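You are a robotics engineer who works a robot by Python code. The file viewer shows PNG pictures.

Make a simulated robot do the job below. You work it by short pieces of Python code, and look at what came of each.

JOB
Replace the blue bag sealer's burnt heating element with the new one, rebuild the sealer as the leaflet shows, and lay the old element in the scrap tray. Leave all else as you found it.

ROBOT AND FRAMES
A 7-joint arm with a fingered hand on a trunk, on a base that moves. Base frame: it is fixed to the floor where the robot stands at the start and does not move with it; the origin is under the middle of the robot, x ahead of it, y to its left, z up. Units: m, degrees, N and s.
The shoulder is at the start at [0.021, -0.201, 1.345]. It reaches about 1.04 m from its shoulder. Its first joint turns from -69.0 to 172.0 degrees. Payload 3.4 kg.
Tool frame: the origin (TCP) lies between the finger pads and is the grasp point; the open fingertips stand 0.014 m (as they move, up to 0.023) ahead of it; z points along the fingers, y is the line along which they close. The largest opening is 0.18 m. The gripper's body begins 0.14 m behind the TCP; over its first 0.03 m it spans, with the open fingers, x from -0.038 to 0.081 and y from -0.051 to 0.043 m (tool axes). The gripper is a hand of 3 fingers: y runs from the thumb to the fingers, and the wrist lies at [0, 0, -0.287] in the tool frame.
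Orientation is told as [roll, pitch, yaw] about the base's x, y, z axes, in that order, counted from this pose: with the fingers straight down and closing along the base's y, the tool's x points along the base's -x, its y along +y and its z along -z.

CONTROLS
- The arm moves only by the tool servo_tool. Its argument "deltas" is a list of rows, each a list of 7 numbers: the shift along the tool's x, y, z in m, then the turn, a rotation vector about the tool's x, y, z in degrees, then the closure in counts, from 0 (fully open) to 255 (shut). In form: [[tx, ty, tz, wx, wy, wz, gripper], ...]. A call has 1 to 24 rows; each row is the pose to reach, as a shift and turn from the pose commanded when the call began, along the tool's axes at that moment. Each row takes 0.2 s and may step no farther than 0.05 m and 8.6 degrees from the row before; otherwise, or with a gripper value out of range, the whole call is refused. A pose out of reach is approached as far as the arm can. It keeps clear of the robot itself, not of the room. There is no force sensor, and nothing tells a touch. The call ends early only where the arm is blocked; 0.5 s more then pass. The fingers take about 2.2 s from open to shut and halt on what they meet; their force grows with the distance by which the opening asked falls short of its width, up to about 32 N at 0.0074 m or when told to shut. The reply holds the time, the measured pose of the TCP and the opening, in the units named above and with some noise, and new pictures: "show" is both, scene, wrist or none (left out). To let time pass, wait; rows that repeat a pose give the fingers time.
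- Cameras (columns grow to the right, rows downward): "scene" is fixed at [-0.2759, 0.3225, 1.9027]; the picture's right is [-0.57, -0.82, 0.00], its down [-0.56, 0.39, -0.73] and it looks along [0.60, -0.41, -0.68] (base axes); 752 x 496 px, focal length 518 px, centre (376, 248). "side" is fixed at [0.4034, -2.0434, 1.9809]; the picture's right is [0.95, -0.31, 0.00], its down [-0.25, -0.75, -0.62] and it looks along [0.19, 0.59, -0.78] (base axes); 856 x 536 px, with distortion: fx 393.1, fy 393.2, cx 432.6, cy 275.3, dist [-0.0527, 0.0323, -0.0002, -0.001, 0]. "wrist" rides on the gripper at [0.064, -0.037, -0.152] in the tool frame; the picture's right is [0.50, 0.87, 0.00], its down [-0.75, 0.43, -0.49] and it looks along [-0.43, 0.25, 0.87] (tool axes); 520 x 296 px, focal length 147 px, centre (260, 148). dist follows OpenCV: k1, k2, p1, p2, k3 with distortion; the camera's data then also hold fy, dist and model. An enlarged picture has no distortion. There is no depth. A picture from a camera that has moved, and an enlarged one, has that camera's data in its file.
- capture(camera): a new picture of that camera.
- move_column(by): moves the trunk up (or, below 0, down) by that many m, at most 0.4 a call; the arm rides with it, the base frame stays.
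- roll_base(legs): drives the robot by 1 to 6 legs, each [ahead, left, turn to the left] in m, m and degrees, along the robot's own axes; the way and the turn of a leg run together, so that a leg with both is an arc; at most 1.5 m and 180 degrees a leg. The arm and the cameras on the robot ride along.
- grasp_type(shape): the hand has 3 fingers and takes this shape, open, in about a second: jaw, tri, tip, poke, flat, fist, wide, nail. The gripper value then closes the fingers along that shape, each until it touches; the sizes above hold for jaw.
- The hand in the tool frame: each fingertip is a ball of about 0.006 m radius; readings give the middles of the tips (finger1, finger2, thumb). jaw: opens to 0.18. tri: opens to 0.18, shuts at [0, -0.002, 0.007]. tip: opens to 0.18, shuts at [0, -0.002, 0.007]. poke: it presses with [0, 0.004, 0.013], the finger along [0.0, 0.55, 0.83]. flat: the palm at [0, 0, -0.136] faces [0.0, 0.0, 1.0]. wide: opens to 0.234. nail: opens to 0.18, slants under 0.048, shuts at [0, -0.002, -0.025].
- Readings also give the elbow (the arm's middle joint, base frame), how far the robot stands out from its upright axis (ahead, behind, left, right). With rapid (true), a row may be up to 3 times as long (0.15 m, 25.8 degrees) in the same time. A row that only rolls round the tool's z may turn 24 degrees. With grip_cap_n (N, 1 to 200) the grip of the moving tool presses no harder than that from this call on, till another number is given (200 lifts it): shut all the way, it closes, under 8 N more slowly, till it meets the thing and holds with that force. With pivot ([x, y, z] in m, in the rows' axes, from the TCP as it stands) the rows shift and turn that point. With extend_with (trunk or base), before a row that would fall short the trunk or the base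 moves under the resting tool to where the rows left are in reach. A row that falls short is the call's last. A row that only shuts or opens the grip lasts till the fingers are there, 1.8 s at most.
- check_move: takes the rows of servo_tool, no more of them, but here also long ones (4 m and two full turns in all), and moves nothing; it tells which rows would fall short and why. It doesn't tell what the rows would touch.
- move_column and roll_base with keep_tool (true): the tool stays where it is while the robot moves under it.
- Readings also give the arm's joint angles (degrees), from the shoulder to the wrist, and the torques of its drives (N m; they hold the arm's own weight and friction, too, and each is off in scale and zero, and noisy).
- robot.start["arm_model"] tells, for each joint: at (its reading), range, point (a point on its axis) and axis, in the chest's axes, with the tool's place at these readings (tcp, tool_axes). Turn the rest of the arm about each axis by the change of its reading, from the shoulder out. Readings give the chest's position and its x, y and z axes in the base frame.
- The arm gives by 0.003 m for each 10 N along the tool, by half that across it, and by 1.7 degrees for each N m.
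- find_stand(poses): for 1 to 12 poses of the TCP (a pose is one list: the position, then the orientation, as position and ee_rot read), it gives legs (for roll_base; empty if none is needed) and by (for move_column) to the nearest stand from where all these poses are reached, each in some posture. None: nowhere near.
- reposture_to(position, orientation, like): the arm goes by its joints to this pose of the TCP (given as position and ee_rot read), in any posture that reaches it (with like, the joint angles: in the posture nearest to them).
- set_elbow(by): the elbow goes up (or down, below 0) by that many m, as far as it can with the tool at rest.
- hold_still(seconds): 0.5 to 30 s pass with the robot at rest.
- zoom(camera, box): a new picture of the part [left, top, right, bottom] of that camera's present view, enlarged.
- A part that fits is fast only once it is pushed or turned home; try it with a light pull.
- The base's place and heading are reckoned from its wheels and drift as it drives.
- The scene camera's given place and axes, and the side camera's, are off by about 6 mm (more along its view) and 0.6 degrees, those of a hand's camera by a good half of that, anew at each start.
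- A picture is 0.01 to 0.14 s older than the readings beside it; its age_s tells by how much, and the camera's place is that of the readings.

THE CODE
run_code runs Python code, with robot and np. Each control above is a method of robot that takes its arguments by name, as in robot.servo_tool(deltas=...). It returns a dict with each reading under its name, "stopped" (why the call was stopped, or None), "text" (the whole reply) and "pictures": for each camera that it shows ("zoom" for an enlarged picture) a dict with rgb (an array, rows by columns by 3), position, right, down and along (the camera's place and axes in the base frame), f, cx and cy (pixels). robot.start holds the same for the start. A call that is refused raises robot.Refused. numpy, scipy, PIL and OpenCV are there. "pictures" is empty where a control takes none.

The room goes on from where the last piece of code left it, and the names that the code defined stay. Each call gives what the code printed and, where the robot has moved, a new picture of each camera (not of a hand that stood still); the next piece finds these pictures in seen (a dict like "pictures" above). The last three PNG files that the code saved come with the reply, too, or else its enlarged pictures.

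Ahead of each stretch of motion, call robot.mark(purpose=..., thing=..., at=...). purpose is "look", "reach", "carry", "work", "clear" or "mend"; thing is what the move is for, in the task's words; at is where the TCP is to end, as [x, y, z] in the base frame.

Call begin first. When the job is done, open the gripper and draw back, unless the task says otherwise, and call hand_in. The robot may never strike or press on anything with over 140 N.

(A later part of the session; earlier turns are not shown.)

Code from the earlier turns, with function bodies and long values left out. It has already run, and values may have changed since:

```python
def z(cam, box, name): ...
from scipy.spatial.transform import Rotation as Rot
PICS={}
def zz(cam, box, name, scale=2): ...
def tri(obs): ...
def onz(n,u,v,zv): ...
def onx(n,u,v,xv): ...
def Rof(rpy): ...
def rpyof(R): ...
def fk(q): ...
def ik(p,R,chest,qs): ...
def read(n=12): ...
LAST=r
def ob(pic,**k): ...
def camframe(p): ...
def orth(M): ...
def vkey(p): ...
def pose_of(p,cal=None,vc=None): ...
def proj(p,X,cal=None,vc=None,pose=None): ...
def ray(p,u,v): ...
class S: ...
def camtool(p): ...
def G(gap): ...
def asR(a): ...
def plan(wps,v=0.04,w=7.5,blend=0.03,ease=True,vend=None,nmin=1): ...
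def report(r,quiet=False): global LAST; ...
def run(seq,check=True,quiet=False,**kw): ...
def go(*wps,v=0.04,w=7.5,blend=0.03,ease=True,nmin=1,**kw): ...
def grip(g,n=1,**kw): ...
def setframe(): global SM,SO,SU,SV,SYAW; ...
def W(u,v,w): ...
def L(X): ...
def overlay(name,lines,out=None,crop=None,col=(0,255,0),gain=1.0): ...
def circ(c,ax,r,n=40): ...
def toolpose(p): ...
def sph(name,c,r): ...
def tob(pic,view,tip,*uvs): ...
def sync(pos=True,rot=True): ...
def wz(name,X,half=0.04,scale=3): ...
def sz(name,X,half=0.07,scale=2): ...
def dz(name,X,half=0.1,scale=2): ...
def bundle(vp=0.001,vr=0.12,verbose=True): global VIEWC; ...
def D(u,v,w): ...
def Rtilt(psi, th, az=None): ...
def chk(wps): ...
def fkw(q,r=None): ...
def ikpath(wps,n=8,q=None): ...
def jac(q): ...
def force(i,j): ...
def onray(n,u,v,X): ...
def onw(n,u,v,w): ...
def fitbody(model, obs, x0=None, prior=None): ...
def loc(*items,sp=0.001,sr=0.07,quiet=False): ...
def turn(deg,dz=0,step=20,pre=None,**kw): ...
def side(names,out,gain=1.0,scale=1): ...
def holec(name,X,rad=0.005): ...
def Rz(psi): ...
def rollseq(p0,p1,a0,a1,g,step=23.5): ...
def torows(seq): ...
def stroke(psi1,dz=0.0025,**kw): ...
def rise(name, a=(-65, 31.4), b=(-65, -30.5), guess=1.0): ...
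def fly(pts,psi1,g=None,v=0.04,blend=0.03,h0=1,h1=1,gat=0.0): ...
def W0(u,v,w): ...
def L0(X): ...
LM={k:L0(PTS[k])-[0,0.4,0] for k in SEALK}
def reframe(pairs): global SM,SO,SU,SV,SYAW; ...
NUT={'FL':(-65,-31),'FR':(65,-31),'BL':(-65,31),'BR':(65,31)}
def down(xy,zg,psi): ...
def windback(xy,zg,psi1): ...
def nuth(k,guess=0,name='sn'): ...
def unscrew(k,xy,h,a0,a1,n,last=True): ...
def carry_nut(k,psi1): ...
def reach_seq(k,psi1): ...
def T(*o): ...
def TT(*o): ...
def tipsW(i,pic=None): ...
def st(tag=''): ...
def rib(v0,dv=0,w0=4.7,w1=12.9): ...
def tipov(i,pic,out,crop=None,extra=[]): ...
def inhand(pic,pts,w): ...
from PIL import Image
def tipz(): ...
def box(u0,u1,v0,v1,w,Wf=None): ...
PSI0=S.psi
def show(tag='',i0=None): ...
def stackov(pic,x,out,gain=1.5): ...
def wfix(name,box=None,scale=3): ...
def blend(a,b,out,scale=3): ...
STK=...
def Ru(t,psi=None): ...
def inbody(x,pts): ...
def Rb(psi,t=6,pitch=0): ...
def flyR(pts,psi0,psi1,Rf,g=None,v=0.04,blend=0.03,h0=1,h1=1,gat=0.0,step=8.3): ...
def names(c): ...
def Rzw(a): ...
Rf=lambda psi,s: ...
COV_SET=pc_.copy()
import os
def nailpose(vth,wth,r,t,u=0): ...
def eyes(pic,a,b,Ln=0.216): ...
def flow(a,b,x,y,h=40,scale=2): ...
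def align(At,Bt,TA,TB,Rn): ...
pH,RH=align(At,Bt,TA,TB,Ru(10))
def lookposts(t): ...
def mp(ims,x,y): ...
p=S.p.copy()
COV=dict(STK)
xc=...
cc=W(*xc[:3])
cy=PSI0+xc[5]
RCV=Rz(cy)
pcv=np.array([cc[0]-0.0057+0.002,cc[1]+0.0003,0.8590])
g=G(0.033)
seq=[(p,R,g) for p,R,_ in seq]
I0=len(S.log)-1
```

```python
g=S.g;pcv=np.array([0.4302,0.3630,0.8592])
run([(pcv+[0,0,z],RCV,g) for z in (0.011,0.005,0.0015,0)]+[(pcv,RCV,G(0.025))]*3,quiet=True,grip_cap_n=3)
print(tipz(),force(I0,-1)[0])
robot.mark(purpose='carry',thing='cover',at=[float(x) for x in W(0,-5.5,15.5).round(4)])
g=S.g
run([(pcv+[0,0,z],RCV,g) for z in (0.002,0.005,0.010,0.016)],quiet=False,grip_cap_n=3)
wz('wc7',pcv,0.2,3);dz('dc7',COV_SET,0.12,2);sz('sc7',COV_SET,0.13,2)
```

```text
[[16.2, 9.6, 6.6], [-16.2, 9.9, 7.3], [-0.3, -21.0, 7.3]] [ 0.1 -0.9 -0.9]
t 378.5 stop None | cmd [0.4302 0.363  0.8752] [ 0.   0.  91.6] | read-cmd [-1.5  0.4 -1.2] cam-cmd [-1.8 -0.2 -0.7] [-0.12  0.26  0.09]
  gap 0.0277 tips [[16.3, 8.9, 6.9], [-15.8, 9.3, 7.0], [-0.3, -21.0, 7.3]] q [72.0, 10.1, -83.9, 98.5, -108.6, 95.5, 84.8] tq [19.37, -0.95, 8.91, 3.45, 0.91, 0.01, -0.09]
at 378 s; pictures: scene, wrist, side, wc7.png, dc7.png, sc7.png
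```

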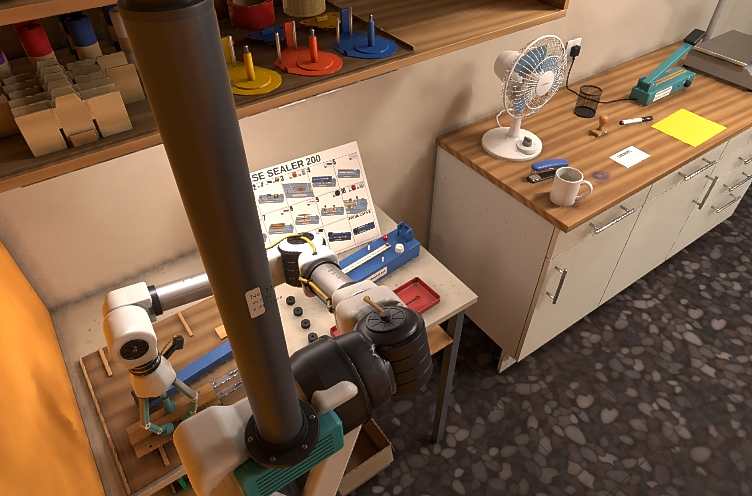

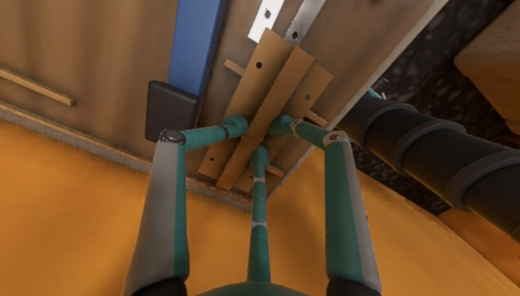

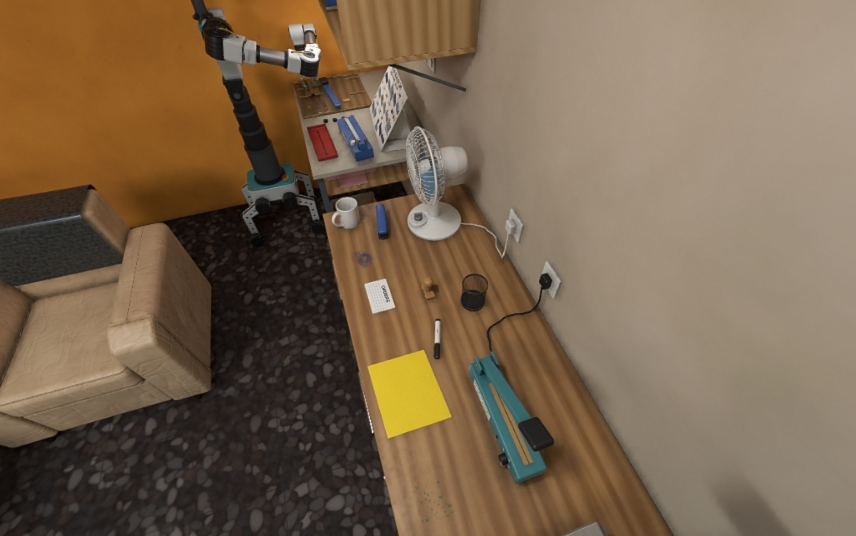

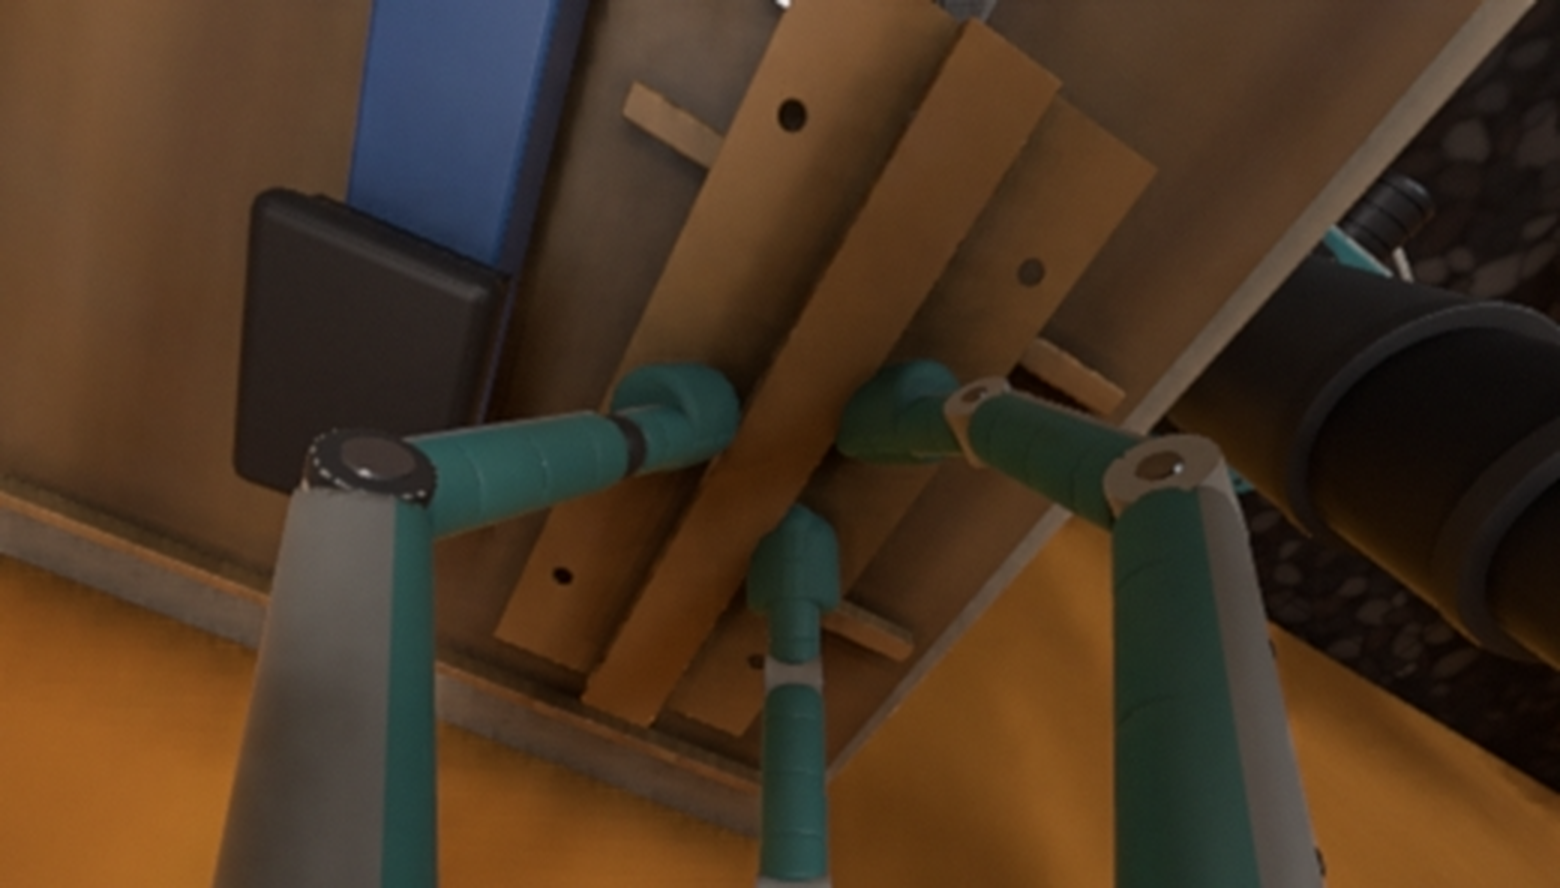

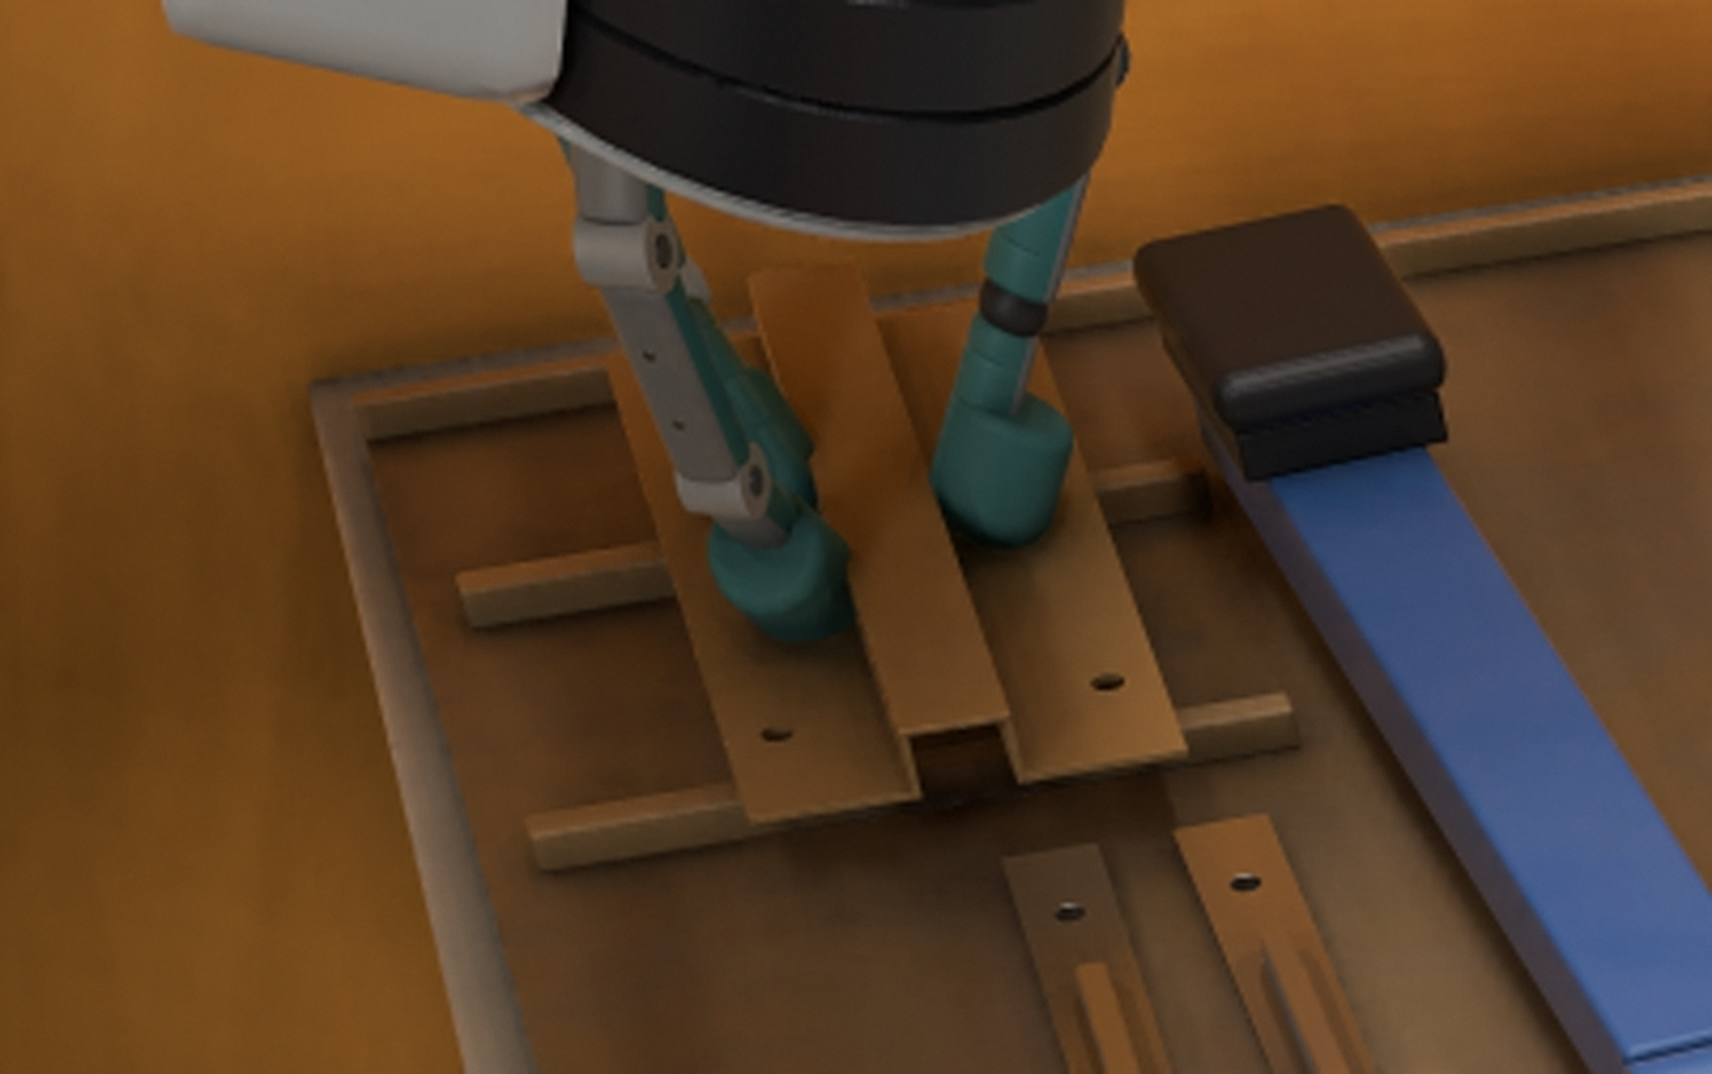

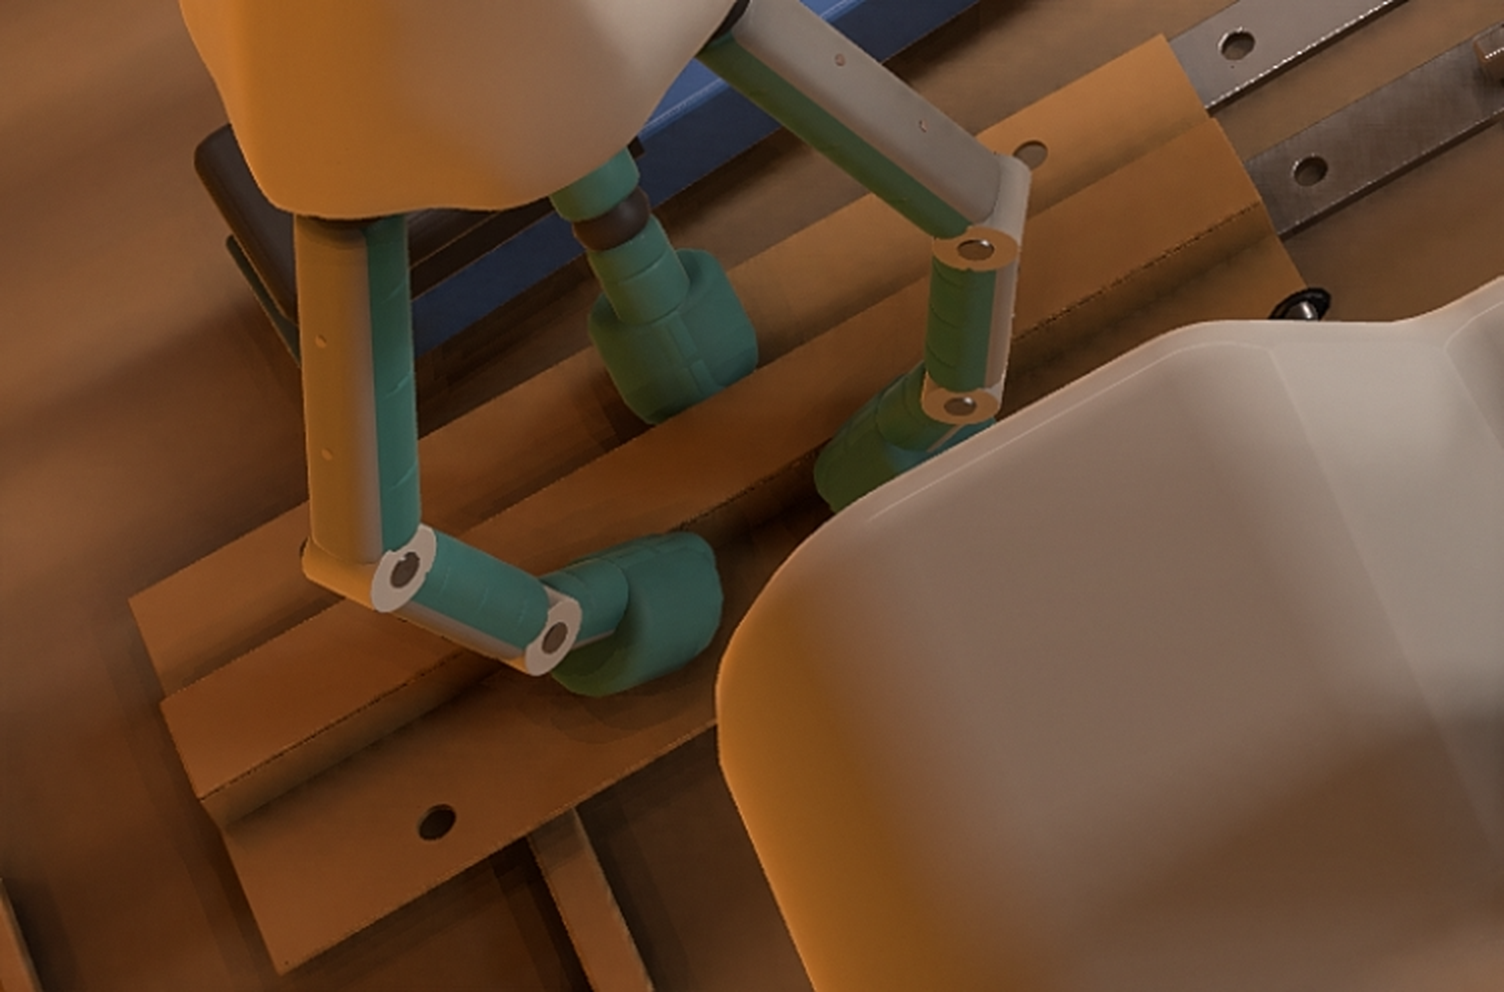

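```python
xc=fitbody(COV,[('sc7','hFL',437,821),('sc7','cBL',129,600),('sc7','cBR',1163,35),('sc7','rBL',161,703),('sc7','rFL',201,798),('dc7','hBR',1108,681),('dc7','hFR',776,733),('wc7','hBR',792,115),('wc7','hFR',1031,272),('wc7','hBL',563,576),('wc7','hFL',757,661),('wc7','cFR',1157,168)],x0=xc)
def inhand_pose(x,pic):
    tp,tR=toolpose(PICS[pic]);R=SM@Rot.from_rotvec(np.radians(x[3:])).as_matrix()
    return tR.T@(W(*x[:3])-tp),tR.T@R
def toolfor(pin,Rin,p,R):
    Rt=R@Rin.T;return p-Rt@pin,Rt
pin_,Rin=inhand_pose(xc,'wc7');print(pin_*1000)
pK,RK=toolfor(pin_,Rin,W(0,0,19.0),SM);print(L(pK),rpyof(RK))
g=S.g
seq=plan([(S.p+[0.002,-0.012,0.05],None,g),(np.array([0.50,0.08,0.95]),Rz(93.5),g),(pK+D(-14,-2,26),RK,g),(pK,RK,g)],v=[0.025,0.04,0.04,0.013],blend=0.035)
print(len(seq))
run(seq,quiet=True,grip_cap_n=3);S.psi=PSI0
I0=len(S.log)-1;show('hover')
def lookpts(t,pts,half=11,w=15.5):
    wz('ww'+t,W(0,0,w),0.17,3) if False else zz('wrist',[150,10,400,230],'ww'+t,3)
    sz('ss'+t,W(0,0,12),0.10,2);dz('dd'+t,W(0,0,15),0.11,2)
    ims=[];n=len(pts);Z=1520//n if n>2 else 500
    for k in ('ww','ss','dd'):
        for j,(u,v) in enumerate(pts):
            X=W(u,v,w);nm=k+t
            if k=='ww': nm='w%d_%s'%(j,t);wz(nm,X,0.02,2)
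            p=PICS[nm];uv=proj(p,X);im=Image.open(nm+'.png');sc=np.linalg.norm(proj(p,X+0.001*pose_of(p)[1][:,0])-uv)
            h=int(half*sc);x0,y0=int(uv[0]-h),int(uv[1]-h)
            c=Image.fromarray(np.clip((np.array(im.crop((x0,y0,x0+2*h,y0+2*h)))/255.)**(1/1.4)*255,0,255).astype('uint8')).resize((380,380),Image.LANCZOS);ims.append((c,nm,x0,y0,2*h/380))
    M=Image.new('RGB',(380*n,1140))
    for i,e in enumerate(ims): M.paste(e[0],(i%n*380,i//n*380))
    M.save('mos.png');os.utime('ss'+t+'.png');os.utime('dd'+t+'.png');os.utime('mos.png');return ims
def mq(ims,x,y):
    n=len(ims)//3;e=ims[int(y//380)*n+int(x//380)];return (e[1],e[2]+(x%380)*e[4],e[3]+(y%380)*e[4])
STUDS=[NUT[k] for k in ('FL','FR','BL','BR')]
MS=lookpts('c1',STUDS)
```

```text
fit [-582.74  -88.28  -26.93   -0.35    0.21   -4.17] sd [0.13 0.18 0.25 0.35 0.19 0.12] res [ 0.  4. -2. -0.  2. -0. -2.  1. -4. -1.  1.  0.  3. -0.  2. -2.  2. -1.  0. -1.  1. -1.  3. -0.]
[ 0.5183 -5.4902 15.6934]
[-0.5837 -5.5195 34.6809] [-0.0993  0.3085 95.8281]
21
hover t 383.4 cmd [-0.6 -5.5 34.7] read [-2.5 -4.2 33.8] cam [ 0.3 -5.1 33.8] [[16.3, 8.9, 6.9], [-15.8, 9.3, 7.0], [-0.3, -21.0, 7.3]] [0. 0. 0.] 0.0278
at 383 s; pictures: scene, wrist, side, ddc1.png, mos.png, ssc1.png
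```

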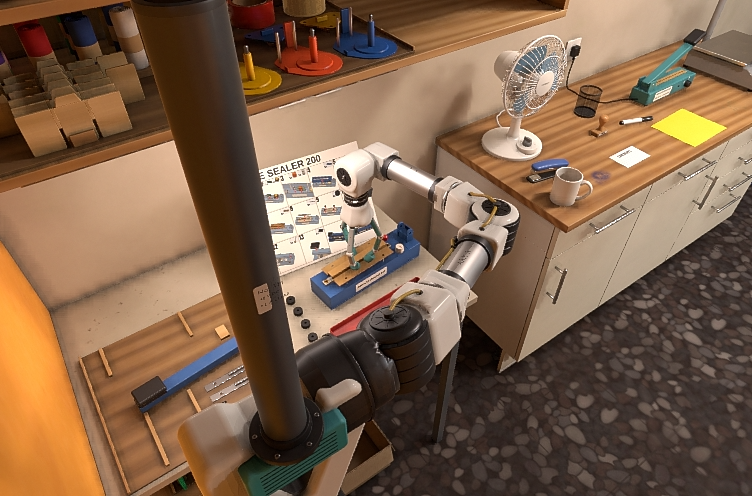

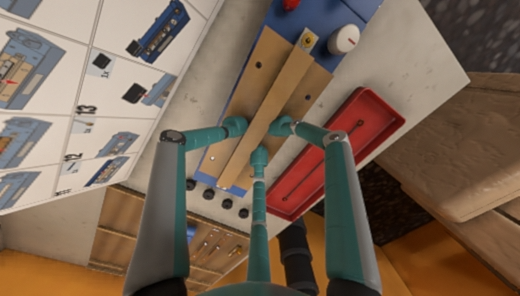

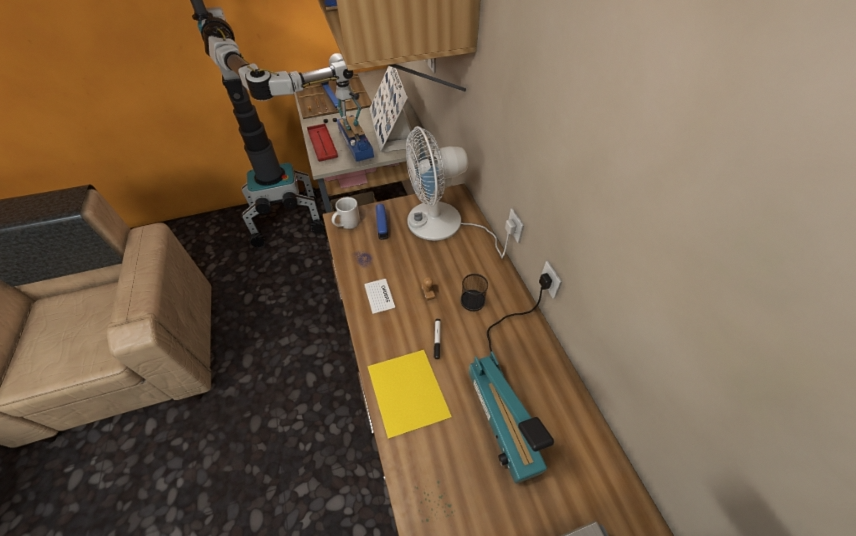

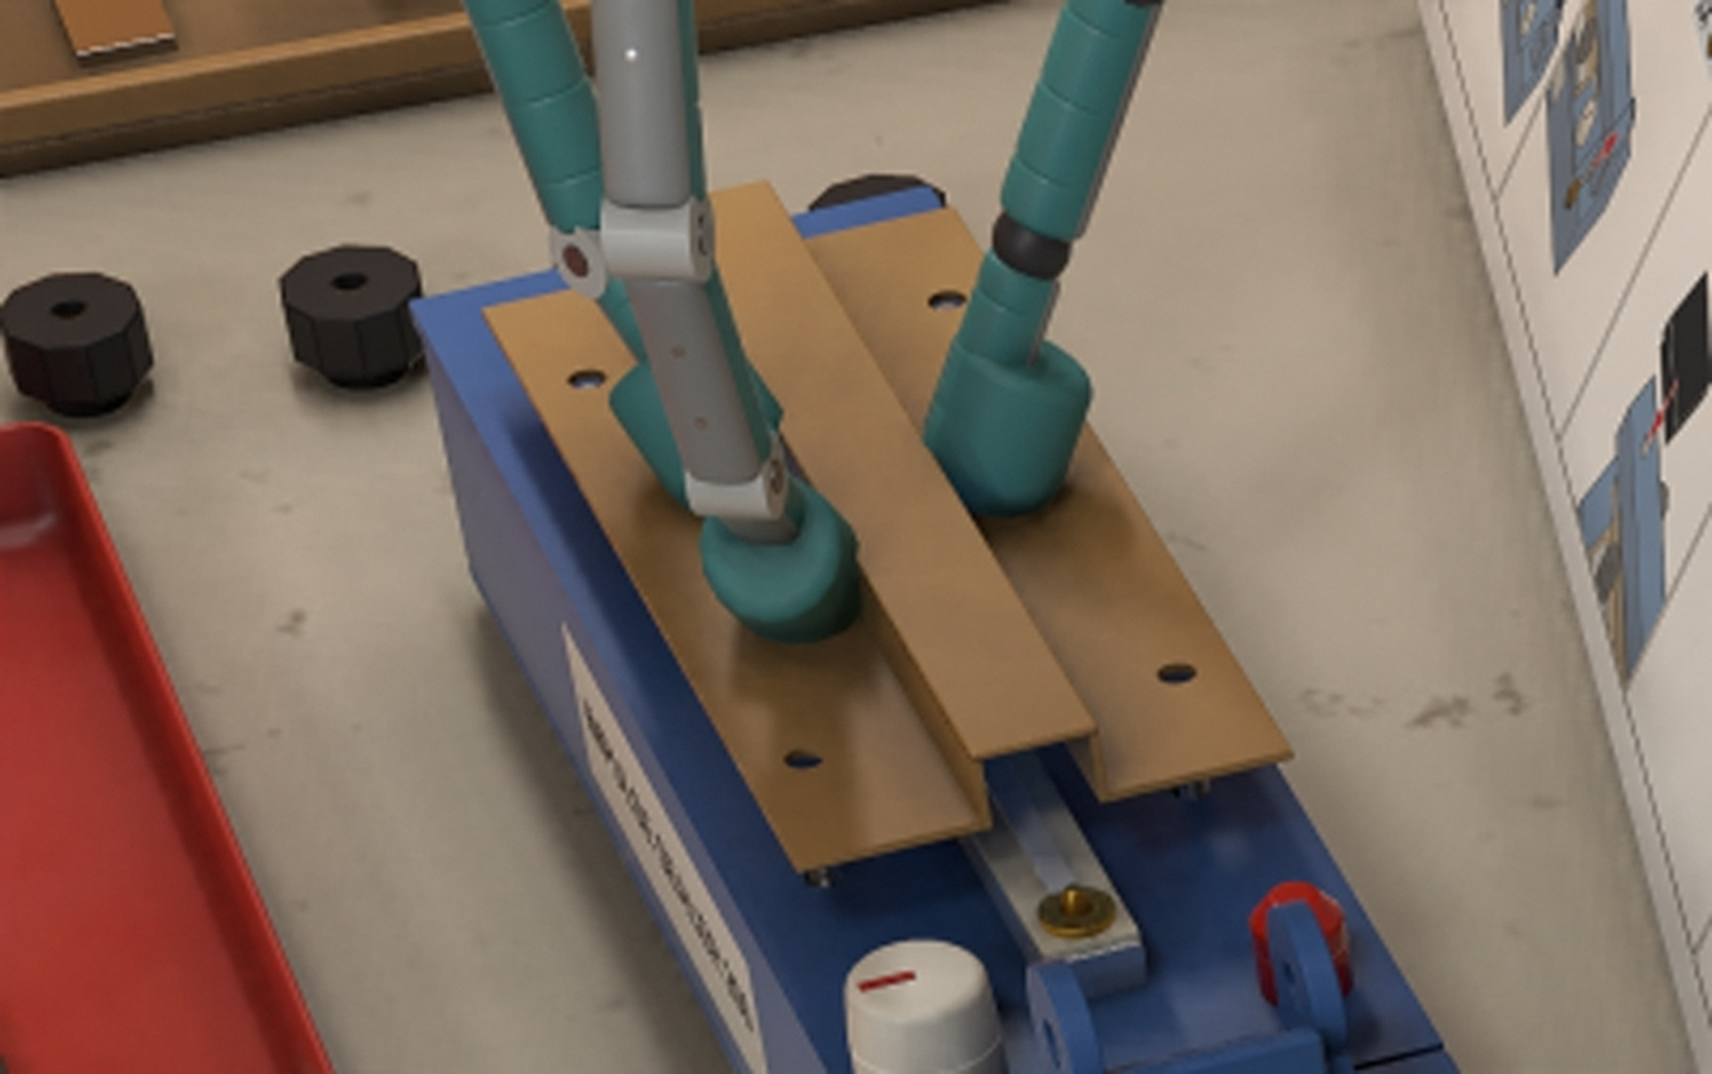

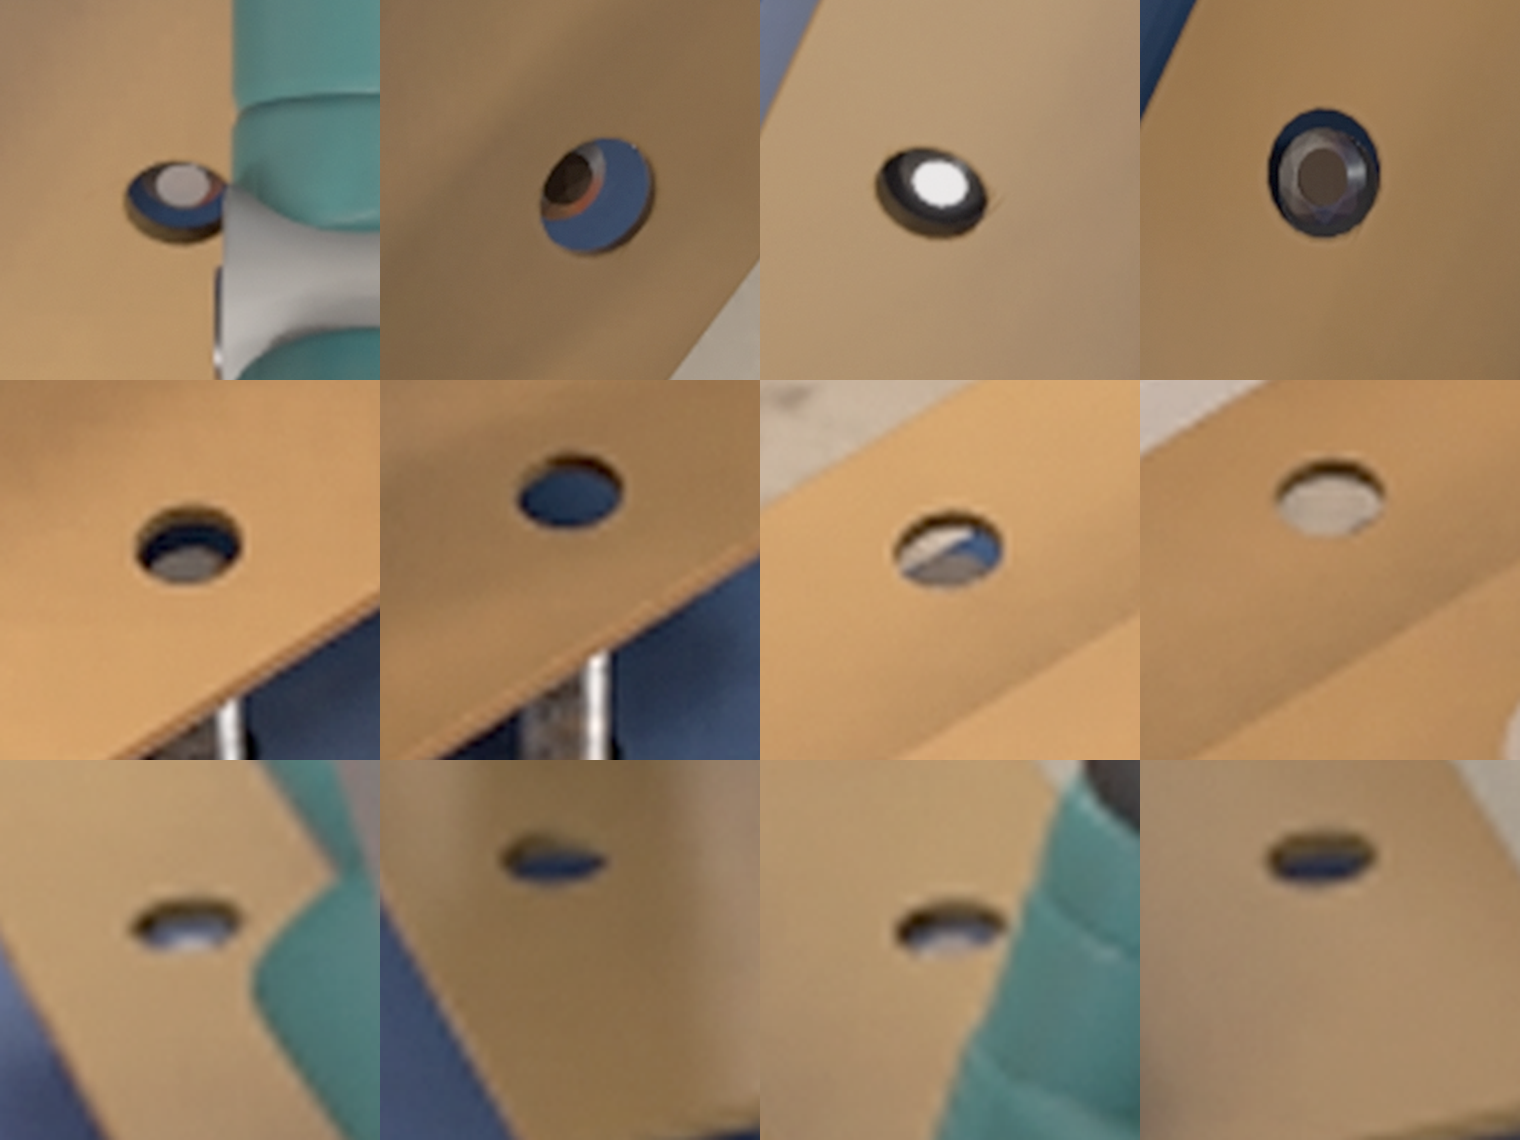

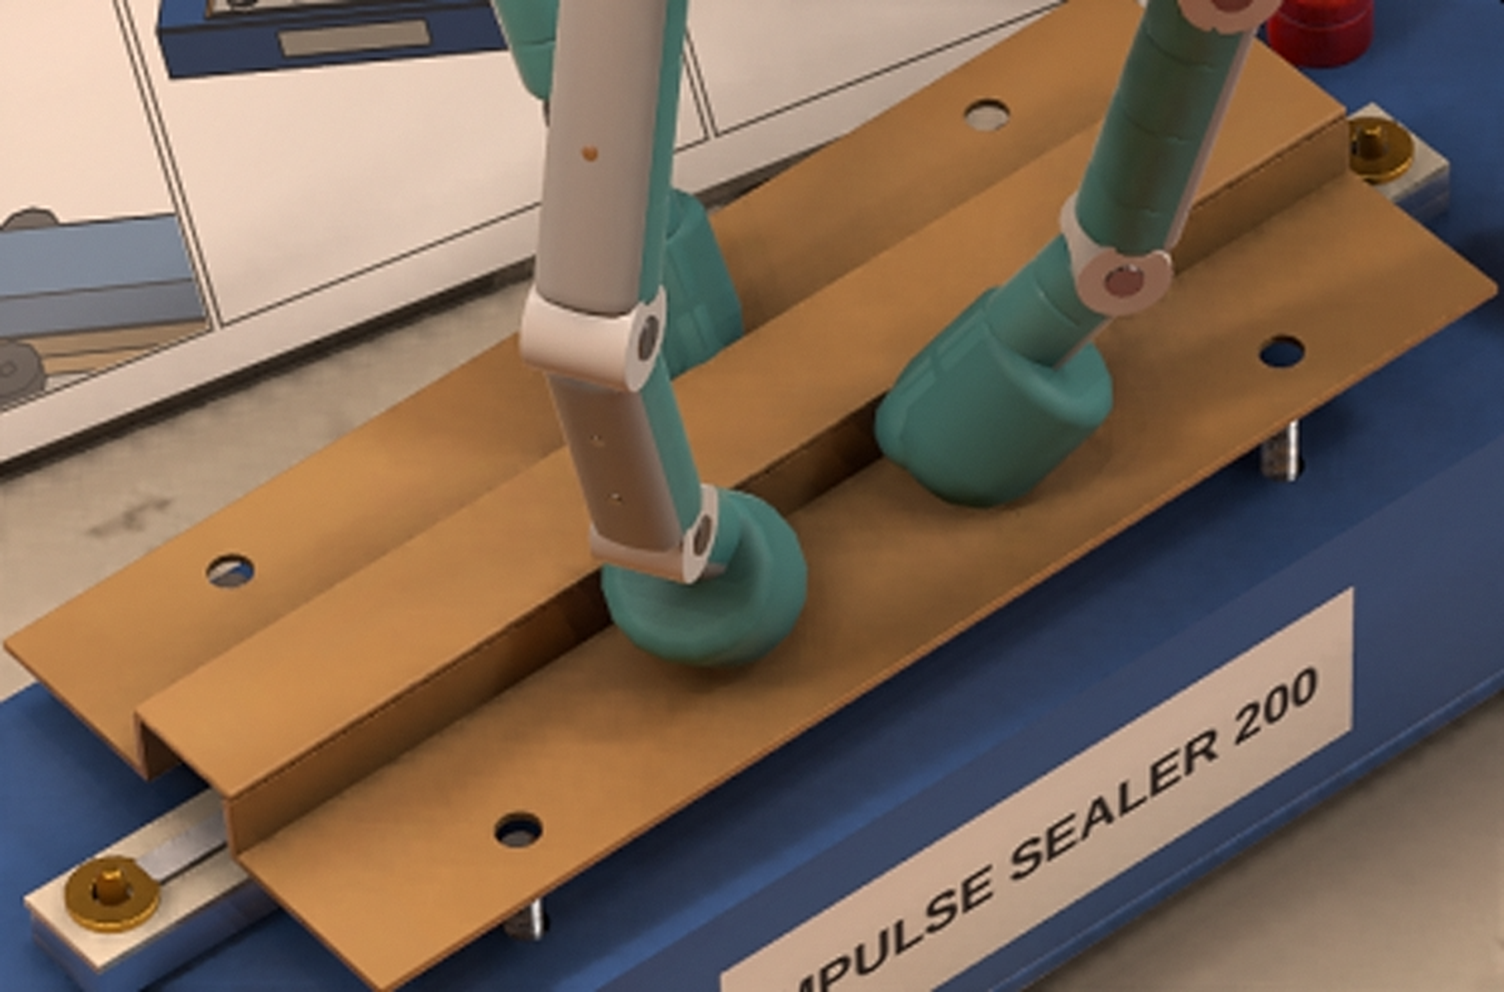

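```python
ST={'FL':tri([('ss4',565,774),('dp1',589,374)])[0],'FR':tri([('ss4',1176,407),('dp1',812,776)])[0],'BL':tri([('ss4',334,565),('dp1',947,294)])[0],'BR':tri([('sc3',940,199),('dp1',1182,690)])[0]}
for k in ST: print(k,L(ST[k]).round(2))
H={'FL':[(189,545),(187,924)],'FR':[(570,490),(552,858)],'BL':[(948,549),(950,927)],'BR':[(1330,497),(1322,856)]}
for k in H: print(k,(L(tri([mq(MS,*q) for q in H[k]])[0])-L(ST[k])).round(2))
xc=fitbody(COV,[(mq(MS,*q)[0],'h'+k,*mq(MS,*q)[1:]) for k in H for q in H[k]],x0=[0,0,18,0,0,0])
```

```text
FL [-65.08 -30.89  15.3 ]
FR [ 64.87 -30.64  15.46]
BL [-65.12  30.94  15.26]
BR [64.78 31.23 15.33]
FL [0.21 0.06 2.06]
FR [ 0.19 -0.33  6.22]
BL [0.21 0.24 1.75]
BR [ 0.18 -0.01  5.9 ]
fit [ 0.11  0.15 17.73 -0.34 -1.87 -0.01] sd [0.13 0.13 0.14 0.24 0.12 0.1 ] res [ 0.  1.  0. -1.  0.  1.  1. -1.  0.  0.  0. -0.  0. -1. -1.  1.]
at 383 s; pictures: none, as the robot has not moved
```

```python
print('mica corners',[onw('ss4',u,v,9.8).round(1) for u,v in [(168,821),(227,873),(1251,181),(1311,227)]])
print('side',[onw('dd4',u,v,9.8).round(1) for u,v in [(1041,954),(1139,934)]])
print('earlier',[onw('sp2',u,v,9.8).round(1) for u,v in [(636,527),(752,634)]],[onw('sp1',u,v,9.8).round(1) for u,v in [(777,442),(896,537)]])
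Image.open('ddc1.png').crop((940,700,1160,880)).resize((1100,900),Image.LANCZOS).save('cr.png')
```

```text
mica corners [array([-117.1,    6.4,    9.8]), array([-116.6,   -8.9,    9.8]), array([115.2,   7.5,   9.8]), array([115.5,  -8. ,   9.8])]
side [array([114.4,  -8.4,   9.8]), array([115.3,   7.5,   9.8])]
earlier [array([-116.2,    6.6,    9.8]), array([-116. ,   -9.3,    9.8])] [array([115.8,   7.7,   9.8]), array([115.7,  -8.5,   9.8])]
at 383 s; pictures: cr.png
```

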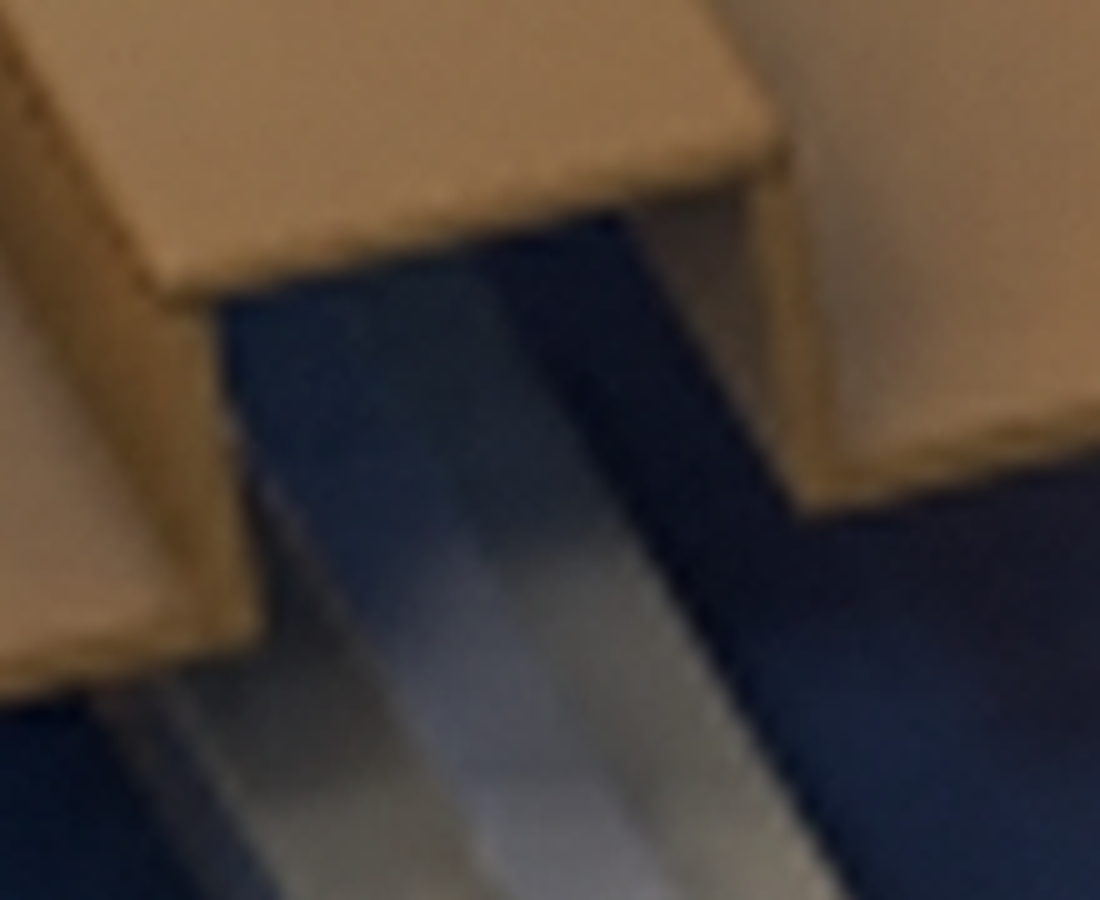

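```python
def moved(xfrom,xto,p=None,R=None):
    p=S.p if p is None else p;R=S.R if R is None else R
    Ra=SM@Rot.from_rotvec(np.radians(xfrom[3:])).as_matrix();Rb_=SM@Rot.from_rotvec(np.radians(xto[3:])).as_matrix();dR=Rb_@Ra.T
    return W(*xto[:3])+dR@(p-W(*xfrom[:3])),dR@R
g=S.g;seq=[]
for w,pit,v in [(16.3,-1.0,0.0),(14.3,-0.2,-0.2),(12.3,0,-0.4),(10.3,0,-0.45),(8.5,0,-0.45),(6,0,-0.45),(3.5,0,-0.4),(1.5,0,-0.4)]:
    p,R=moved(xc,[-0.1,v,w,0,pit,0.05]);seq.append((p,R,g))
run(seq,quiet=True,grip_cap_n=3);show('down')
sz('ssc2',W(0,0,12),0.125,2);dz('ddc2',W(0,0,15),0.11,2);zz('wrist',[150,10,400,230],'wwc2',3)
```

```text
down t 385.4 cmd [-0.2 -6.2 18.4] read [-2.7 -5.2 18. ] cam [-0.9 -5.2 17.3] [[16.3, 8.9, 6.9], [-15.8, 9.3, 7.0], [-0.3, -21.0, 7.3]] [-0.8 -0.1 -1.1] 0.0269
at 385 s; pictures: scene, wrist, side, ssc2.png, ddc2.png, wwc2.png
```

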